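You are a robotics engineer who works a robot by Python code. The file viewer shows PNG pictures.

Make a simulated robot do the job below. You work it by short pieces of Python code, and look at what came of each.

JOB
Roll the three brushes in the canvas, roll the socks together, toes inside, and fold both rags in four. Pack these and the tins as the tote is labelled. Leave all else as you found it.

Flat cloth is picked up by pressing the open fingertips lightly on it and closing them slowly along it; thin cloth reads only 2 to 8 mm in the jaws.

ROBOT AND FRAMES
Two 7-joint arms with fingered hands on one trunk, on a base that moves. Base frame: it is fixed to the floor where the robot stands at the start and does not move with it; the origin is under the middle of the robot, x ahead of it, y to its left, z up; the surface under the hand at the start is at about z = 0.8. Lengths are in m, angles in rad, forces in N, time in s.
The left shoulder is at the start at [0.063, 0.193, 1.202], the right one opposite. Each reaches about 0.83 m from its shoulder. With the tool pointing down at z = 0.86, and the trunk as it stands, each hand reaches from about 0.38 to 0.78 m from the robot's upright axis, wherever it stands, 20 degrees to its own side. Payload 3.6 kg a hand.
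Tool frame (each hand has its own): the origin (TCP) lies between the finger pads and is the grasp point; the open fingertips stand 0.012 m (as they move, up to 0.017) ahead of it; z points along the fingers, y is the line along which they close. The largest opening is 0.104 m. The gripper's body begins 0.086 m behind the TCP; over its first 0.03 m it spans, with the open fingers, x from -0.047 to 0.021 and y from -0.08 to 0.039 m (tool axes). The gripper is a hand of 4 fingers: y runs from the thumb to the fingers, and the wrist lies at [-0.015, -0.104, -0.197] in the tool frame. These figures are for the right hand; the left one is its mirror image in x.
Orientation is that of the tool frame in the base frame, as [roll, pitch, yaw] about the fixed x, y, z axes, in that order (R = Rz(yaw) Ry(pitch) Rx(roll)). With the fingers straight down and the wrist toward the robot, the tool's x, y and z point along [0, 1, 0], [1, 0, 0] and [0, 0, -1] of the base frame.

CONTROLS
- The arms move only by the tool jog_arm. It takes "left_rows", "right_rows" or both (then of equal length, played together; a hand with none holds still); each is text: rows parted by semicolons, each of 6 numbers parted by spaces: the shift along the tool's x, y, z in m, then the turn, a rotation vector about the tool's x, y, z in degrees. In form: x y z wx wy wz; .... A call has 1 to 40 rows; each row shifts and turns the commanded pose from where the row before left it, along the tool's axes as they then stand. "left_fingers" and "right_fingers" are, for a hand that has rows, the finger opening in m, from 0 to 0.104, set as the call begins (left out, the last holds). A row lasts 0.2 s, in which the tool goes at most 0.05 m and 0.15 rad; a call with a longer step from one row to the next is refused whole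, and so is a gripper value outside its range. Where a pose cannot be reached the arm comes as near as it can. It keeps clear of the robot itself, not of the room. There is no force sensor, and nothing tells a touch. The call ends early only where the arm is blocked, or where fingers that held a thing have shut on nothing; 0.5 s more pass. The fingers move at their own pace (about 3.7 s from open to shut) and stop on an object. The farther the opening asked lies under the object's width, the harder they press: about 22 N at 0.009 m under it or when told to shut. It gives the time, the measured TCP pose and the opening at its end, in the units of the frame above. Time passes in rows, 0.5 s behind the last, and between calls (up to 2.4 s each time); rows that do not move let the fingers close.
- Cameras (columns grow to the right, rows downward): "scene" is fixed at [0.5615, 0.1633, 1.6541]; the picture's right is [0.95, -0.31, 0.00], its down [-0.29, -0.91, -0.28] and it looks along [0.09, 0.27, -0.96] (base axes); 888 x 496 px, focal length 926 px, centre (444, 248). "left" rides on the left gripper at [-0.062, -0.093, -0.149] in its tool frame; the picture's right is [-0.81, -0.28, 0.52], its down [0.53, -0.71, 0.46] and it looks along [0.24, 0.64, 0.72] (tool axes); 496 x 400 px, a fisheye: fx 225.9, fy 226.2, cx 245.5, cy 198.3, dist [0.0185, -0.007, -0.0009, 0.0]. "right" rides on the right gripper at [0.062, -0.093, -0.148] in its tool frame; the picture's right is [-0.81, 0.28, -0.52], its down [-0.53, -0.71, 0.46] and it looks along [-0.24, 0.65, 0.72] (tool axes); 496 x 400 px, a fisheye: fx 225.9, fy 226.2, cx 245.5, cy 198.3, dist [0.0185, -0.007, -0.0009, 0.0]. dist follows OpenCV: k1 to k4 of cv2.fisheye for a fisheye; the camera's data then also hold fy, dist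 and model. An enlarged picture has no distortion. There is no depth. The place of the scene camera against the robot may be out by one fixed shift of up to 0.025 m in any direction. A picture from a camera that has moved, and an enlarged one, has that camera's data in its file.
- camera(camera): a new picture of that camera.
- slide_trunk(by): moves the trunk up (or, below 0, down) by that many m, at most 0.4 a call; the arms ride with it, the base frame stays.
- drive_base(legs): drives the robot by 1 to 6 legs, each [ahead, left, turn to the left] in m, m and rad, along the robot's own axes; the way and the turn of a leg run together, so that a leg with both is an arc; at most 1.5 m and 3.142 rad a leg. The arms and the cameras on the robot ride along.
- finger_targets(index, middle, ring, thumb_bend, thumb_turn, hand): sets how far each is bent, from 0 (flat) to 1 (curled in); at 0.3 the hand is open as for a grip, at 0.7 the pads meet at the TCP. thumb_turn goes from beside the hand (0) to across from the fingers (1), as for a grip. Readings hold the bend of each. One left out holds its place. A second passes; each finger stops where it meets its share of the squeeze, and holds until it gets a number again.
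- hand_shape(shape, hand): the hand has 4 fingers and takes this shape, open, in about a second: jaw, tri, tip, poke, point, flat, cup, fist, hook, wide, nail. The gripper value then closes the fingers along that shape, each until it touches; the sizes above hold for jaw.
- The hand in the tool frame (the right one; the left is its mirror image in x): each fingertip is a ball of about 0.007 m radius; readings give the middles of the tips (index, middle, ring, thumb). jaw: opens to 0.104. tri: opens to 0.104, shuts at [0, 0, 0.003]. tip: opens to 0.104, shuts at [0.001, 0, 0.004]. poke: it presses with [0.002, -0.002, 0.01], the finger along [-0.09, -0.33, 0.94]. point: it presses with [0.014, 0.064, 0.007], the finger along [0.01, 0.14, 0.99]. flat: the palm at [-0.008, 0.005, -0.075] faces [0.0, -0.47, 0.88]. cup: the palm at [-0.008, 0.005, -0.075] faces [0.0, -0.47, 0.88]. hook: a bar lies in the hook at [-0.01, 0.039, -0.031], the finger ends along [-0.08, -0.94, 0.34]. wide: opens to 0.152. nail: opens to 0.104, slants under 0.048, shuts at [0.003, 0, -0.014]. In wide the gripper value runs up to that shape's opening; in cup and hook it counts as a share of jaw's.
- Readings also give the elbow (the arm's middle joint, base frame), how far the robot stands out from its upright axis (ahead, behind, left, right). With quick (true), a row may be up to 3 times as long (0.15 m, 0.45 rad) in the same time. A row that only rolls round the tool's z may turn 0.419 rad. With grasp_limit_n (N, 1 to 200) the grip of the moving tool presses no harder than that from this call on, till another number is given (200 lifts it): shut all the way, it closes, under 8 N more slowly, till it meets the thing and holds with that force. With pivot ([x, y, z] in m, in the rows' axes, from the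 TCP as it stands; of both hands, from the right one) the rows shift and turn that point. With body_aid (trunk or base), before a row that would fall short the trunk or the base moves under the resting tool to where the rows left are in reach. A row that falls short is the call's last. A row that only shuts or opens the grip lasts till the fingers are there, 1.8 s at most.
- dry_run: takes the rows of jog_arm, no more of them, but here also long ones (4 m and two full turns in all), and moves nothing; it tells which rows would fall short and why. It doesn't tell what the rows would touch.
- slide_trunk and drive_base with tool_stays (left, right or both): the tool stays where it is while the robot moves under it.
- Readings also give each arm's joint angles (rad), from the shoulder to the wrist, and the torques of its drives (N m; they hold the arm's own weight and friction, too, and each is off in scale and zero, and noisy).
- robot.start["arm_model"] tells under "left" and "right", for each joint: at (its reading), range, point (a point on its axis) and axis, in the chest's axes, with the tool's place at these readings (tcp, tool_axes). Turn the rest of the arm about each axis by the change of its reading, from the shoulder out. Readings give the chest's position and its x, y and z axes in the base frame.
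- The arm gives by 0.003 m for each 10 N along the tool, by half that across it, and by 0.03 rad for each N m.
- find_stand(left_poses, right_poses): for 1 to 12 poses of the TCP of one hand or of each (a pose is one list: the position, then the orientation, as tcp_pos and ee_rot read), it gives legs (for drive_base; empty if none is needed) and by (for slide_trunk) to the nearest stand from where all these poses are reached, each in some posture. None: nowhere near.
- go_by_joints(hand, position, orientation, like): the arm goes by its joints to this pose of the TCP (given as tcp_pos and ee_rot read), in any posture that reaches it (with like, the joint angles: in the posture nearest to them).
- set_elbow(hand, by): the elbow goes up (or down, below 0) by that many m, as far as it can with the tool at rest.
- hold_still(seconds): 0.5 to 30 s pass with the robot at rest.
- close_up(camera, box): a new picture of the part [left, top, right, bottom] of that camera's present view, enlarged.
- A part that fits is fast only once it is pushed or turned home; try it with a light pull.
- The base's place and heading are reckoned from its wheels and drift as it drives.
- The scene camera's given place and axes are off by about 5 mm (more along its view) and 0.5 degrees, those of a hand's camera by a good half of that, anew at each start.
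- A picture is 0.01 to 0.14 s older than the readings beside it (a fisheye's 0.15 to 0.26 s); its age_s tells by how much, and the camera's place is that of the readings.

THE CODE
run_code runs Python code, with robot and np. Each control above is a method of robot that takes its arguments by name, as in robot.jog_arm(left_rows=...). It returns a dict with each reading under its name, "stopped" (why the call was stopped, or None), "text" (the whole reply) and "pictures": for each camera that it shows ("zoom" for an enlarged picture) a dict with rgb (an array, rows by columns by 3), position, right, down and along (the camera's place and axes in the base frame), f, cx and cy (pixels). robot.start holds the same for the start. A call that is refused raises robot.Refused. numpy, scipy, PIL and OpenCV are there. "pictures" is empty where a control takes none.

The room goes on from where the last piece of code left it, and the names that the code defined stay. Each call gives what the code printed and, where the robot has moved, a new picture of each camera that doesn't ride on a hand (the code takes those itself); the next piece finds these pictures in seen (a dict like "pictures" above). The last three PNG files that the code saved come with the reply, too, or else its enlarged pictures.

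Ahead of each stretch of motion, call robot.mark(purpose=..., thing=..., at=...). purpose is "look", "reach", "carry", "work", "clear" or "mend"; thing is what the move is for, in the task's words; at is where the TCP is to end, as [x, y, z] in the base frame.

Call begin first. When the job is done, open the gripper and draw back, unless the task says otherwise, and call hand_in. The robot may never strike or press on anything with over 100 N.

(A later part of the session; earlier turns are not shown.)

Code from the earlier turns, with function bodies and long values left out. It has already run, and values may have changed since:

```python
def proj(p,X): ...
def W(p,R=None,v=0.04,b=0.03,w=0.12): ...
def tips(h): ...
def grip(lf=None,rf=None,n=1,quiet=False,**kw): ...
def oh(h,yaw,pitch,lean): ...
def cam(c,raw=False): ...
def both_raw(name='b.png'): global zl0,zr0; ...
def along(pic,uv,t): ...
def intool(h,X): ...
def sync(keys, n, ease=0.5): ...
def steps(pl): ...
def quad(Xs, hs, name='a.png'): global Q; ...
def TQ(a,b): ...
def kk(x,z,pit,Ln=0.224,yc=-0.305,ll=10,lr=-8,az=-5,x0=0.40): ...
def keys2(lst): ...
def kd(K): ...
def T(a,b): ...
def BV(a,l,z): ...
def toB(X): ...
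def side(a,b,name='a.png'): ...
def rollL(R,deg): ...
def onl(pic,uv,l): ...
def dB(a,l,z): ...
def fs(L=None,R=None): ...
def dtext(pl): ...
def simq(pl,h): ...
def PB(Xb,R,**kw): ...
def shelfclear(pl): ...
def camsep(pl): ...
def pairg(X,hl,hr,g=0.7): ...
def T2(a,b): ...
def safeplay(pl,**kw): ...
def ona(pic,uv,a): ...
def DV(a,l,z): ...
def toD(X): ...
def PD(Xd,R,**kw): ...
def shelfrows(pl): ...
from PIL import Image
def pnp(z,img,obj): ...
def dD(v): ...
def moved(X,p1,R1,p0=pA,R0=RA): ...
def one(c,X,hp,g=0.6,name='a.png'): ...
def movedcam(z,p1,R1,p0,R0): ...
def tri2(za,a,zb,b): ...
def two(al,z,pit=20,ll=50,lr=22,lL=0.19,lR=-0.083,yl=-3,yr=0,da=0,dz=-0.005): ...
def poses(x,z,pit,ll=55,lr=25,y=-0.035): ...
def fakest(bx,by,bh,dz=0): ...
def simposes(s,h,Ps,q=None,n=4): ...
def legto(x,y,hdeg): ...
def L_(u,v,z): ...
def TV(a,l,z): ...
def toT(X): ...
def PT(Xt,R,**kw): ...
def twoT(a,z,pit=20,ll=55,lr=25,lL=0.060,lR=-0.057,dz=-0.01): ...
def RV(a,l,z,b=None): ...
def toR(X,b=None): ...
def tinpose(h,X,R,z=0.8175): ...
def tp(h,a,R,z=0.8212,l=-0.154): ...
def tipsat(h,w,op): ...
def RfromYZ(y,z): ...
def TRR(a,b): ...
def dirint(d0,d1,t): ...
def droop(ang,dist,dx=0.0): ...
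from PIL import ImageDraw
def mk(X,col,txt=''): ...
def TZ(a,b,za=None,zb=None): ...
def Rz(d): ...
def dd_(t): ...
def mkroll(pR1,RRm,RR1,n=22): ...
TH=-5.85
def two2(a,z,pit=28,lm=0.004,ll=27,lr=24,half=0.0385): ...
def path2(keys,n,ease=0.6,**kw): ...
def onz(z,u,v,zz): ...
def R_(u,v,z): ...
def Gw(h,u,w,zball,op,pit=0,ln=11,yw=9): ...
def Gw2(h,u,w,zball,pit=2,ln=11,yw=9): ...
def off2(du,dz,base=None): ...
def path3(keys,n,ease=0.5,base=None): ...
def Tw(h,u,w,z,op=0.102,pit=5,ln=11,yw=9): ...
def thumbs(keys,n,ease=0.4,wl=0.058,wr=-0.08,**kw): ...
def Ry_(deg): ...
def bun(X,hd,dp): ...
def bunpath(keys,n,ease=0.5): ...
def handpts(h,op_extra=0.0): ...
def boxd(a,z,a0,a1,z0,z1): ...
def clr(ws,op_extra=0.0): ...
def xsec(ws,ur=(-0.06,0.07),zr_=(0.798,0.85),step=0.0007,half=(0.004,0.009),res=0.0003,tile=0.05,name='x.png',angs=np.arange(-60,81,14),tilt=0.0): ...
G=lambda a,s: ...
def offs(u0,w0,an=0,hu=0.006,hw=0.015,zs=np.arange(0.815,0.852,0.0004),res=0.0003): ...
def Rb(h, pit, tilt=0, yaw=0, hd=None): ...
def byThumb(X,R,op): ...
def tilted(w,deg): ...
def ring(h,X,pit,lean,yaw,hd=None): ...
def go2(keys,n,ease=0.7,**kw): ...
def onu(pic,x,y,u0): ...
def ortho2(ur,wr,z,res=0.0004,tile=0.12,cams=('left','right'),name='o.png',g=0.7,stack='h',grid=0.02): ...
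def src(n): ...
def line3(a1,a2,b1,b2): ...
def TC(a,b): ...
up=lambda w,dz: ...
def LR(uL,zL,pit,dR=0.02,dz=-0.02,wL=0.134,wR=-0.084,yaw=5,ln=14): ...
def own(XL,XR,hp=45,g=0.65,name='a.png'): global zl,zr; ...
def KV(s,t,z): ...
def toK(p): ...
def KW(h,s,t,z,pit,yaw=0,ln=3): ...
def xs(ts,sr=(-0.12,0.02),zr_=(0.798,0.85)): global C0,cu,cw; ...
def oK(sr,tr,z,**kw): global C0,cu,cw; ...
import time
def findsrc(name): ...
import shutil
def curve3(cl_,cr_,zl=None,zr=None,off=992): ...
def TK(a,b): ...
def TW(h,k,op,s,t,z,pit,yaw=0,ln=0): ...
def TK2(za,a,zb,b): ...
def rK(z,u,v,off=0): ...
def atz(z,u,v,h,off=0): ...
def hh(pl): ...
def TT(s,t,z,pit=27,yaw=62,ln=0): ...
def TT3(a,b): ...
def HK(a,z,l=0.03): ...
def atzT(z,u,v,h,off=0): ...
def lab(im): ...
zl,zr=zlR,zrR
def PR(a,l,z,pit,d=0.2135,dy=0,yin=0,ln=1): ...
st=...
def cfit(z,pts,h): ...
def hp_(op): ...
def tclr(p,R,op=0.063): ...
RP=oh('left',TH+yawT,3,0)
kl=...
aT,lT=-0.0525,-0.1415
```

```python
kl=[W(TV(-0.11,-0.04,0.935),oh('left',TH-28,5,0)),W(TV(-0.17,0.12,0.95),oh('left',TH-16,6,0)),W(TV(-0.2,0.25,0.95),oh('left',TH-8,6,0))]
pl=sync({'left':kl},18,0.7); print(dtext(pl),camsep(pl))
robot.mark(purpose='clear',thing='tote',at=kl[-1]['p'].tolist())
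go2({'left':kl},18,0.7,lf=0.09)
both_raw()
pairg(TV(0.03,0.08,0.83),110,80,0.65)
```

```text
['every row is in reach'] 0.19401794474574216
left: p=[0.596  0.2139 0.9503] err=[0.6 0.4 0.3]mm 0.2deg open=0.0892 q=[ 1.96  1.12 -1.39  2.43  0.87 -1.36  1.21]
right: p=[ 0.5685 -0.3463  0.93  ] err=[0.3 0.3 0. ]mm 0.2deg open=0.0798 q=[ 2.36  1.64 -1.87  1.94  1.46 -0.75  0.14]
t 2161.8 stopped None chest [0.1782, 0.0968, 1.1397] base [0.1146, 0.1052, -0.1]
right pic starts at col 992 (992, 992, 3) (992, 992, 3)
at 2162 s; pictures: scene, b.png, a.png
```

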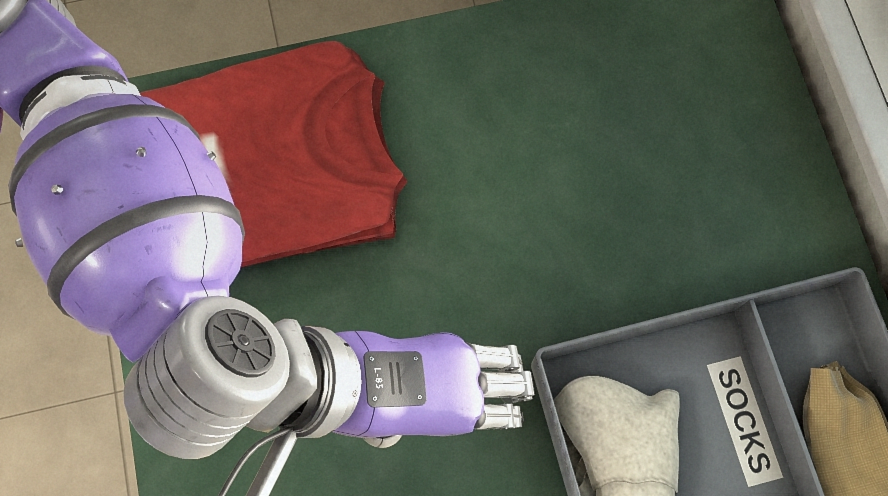

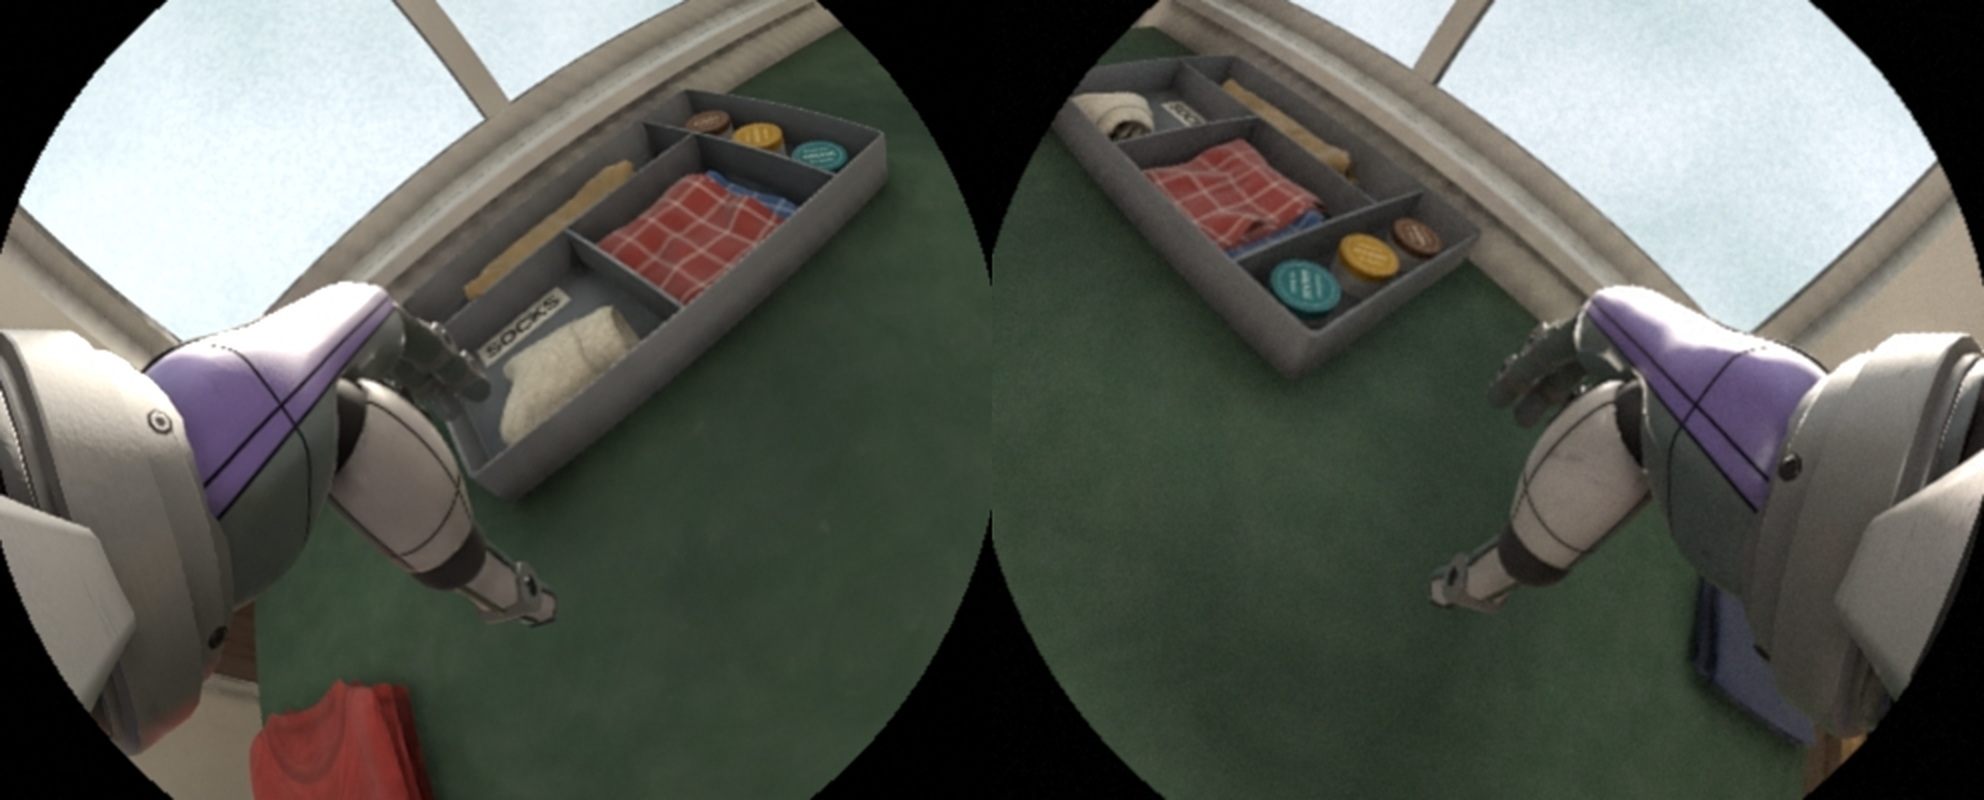

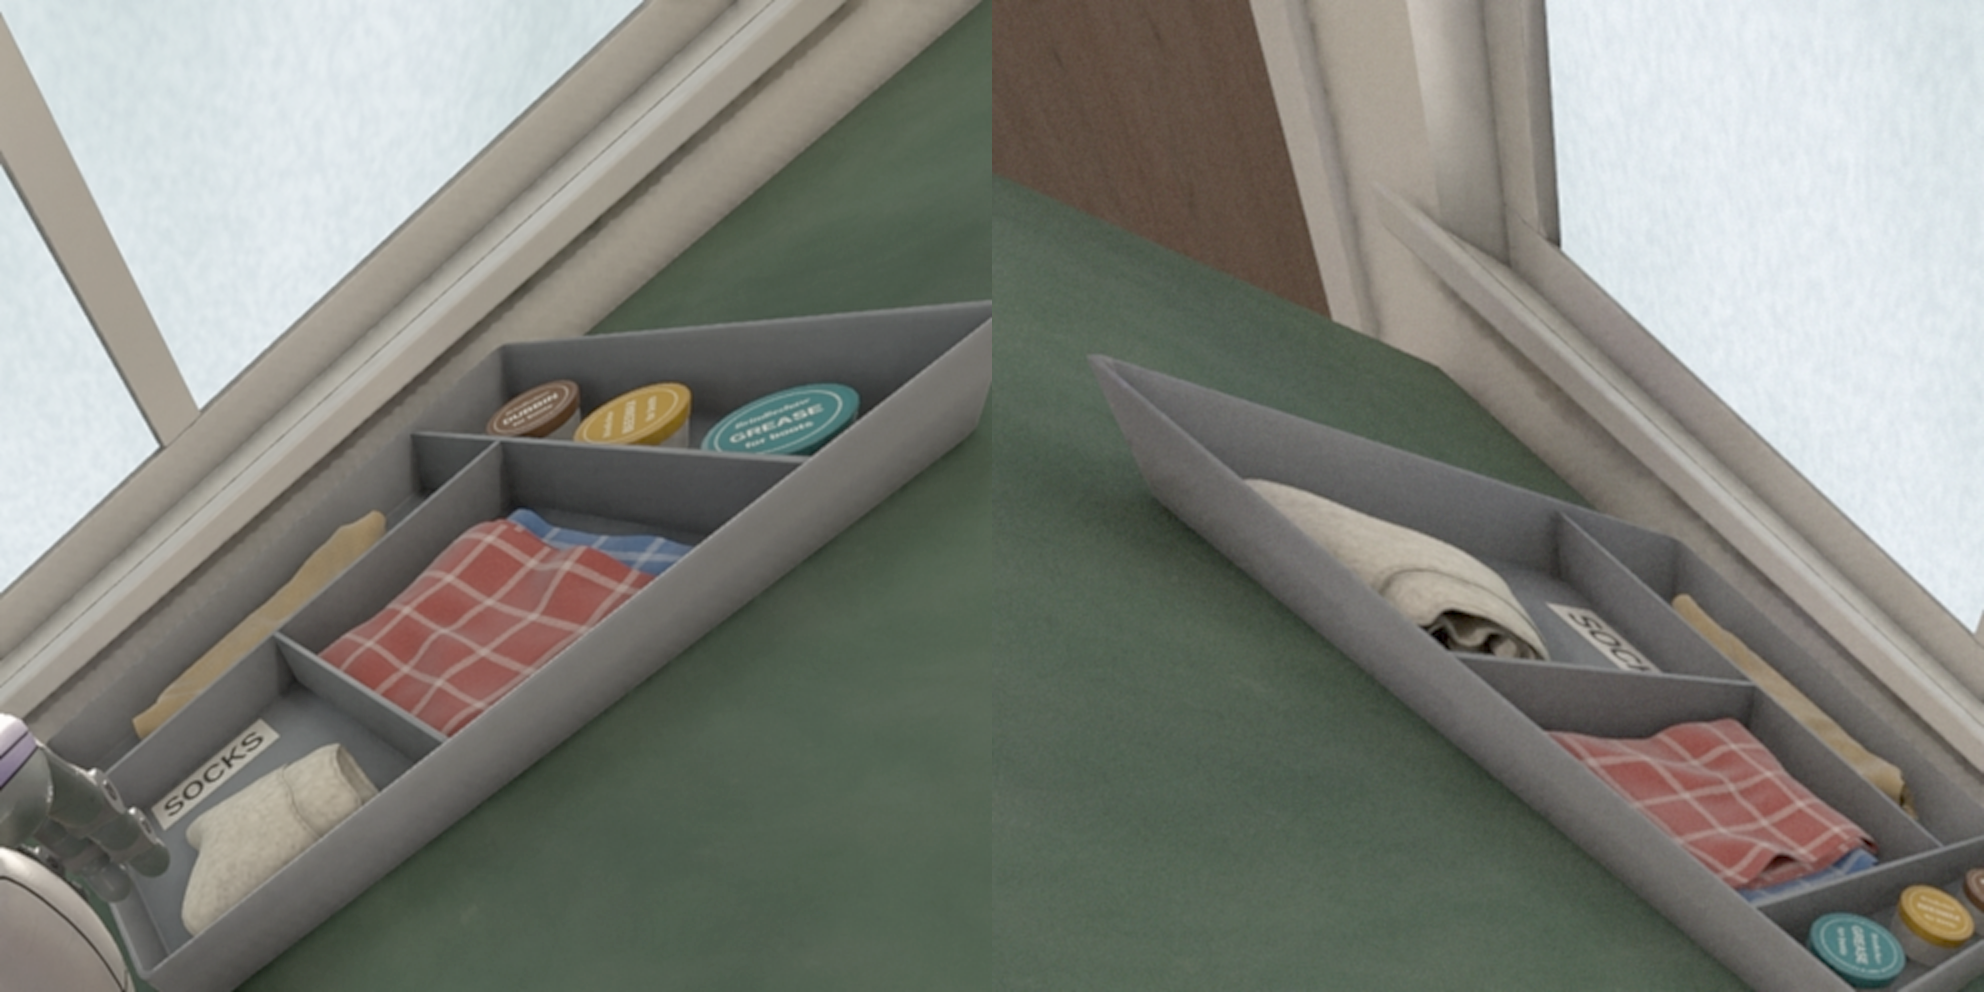

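```python
ims=[]
for c in ('left','right'):
    b=cam(c); im=Image.fromarray((255*(b['rgb']/255.)**0.7).astype(np.uint8)).resize((992,800),Image.LANCZOS); d=ImageDraw.Draw(im)
    for a in (-0.39,-0.29):
        for l in np.arange(-0.09,0.131,0.044):
            u,v=np.ravel(proj(b,TV(a,l,0.801)))[:2]*2; d.ellipse([u-4,v-4,u+4,v+4],outline=(255,0,0))
    ims.append(np.array(im))
Image.fromarray(np.hstack(ims)).save('b.png'); print(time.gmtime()[3:5], st['left_opening'], st['right_opening'])
```

```text
(12, 19) 0.0892 0.0798
at 2162 s; pictures: b.png
```

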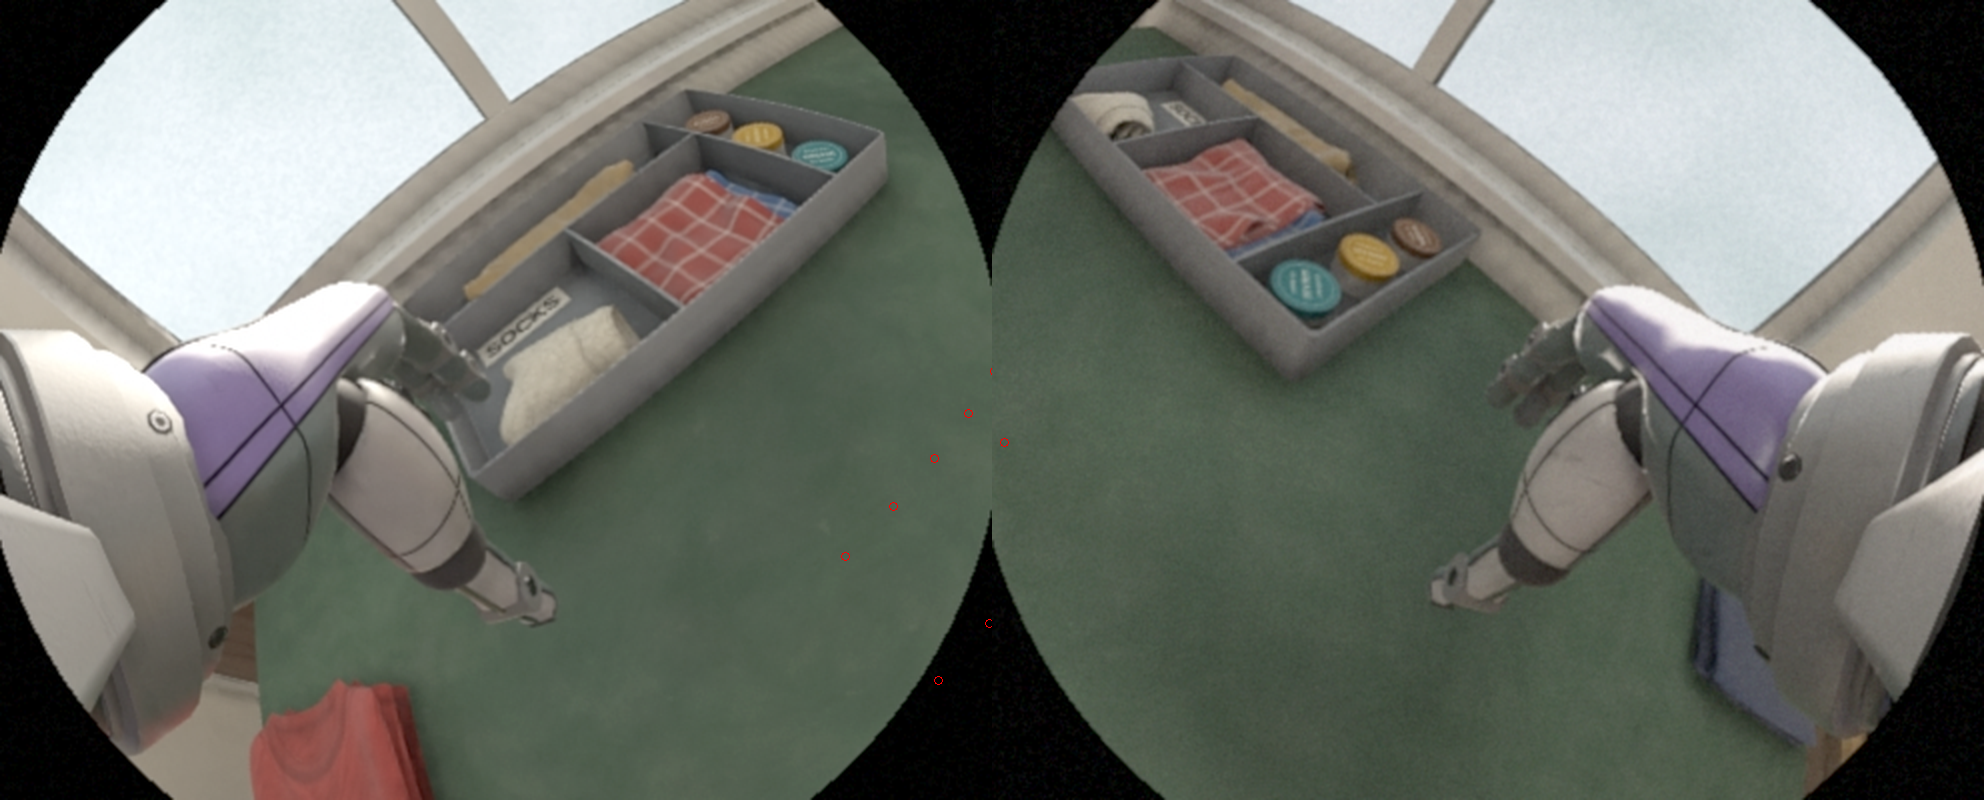

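Request:
hand_in()

```text
Handed in.
```

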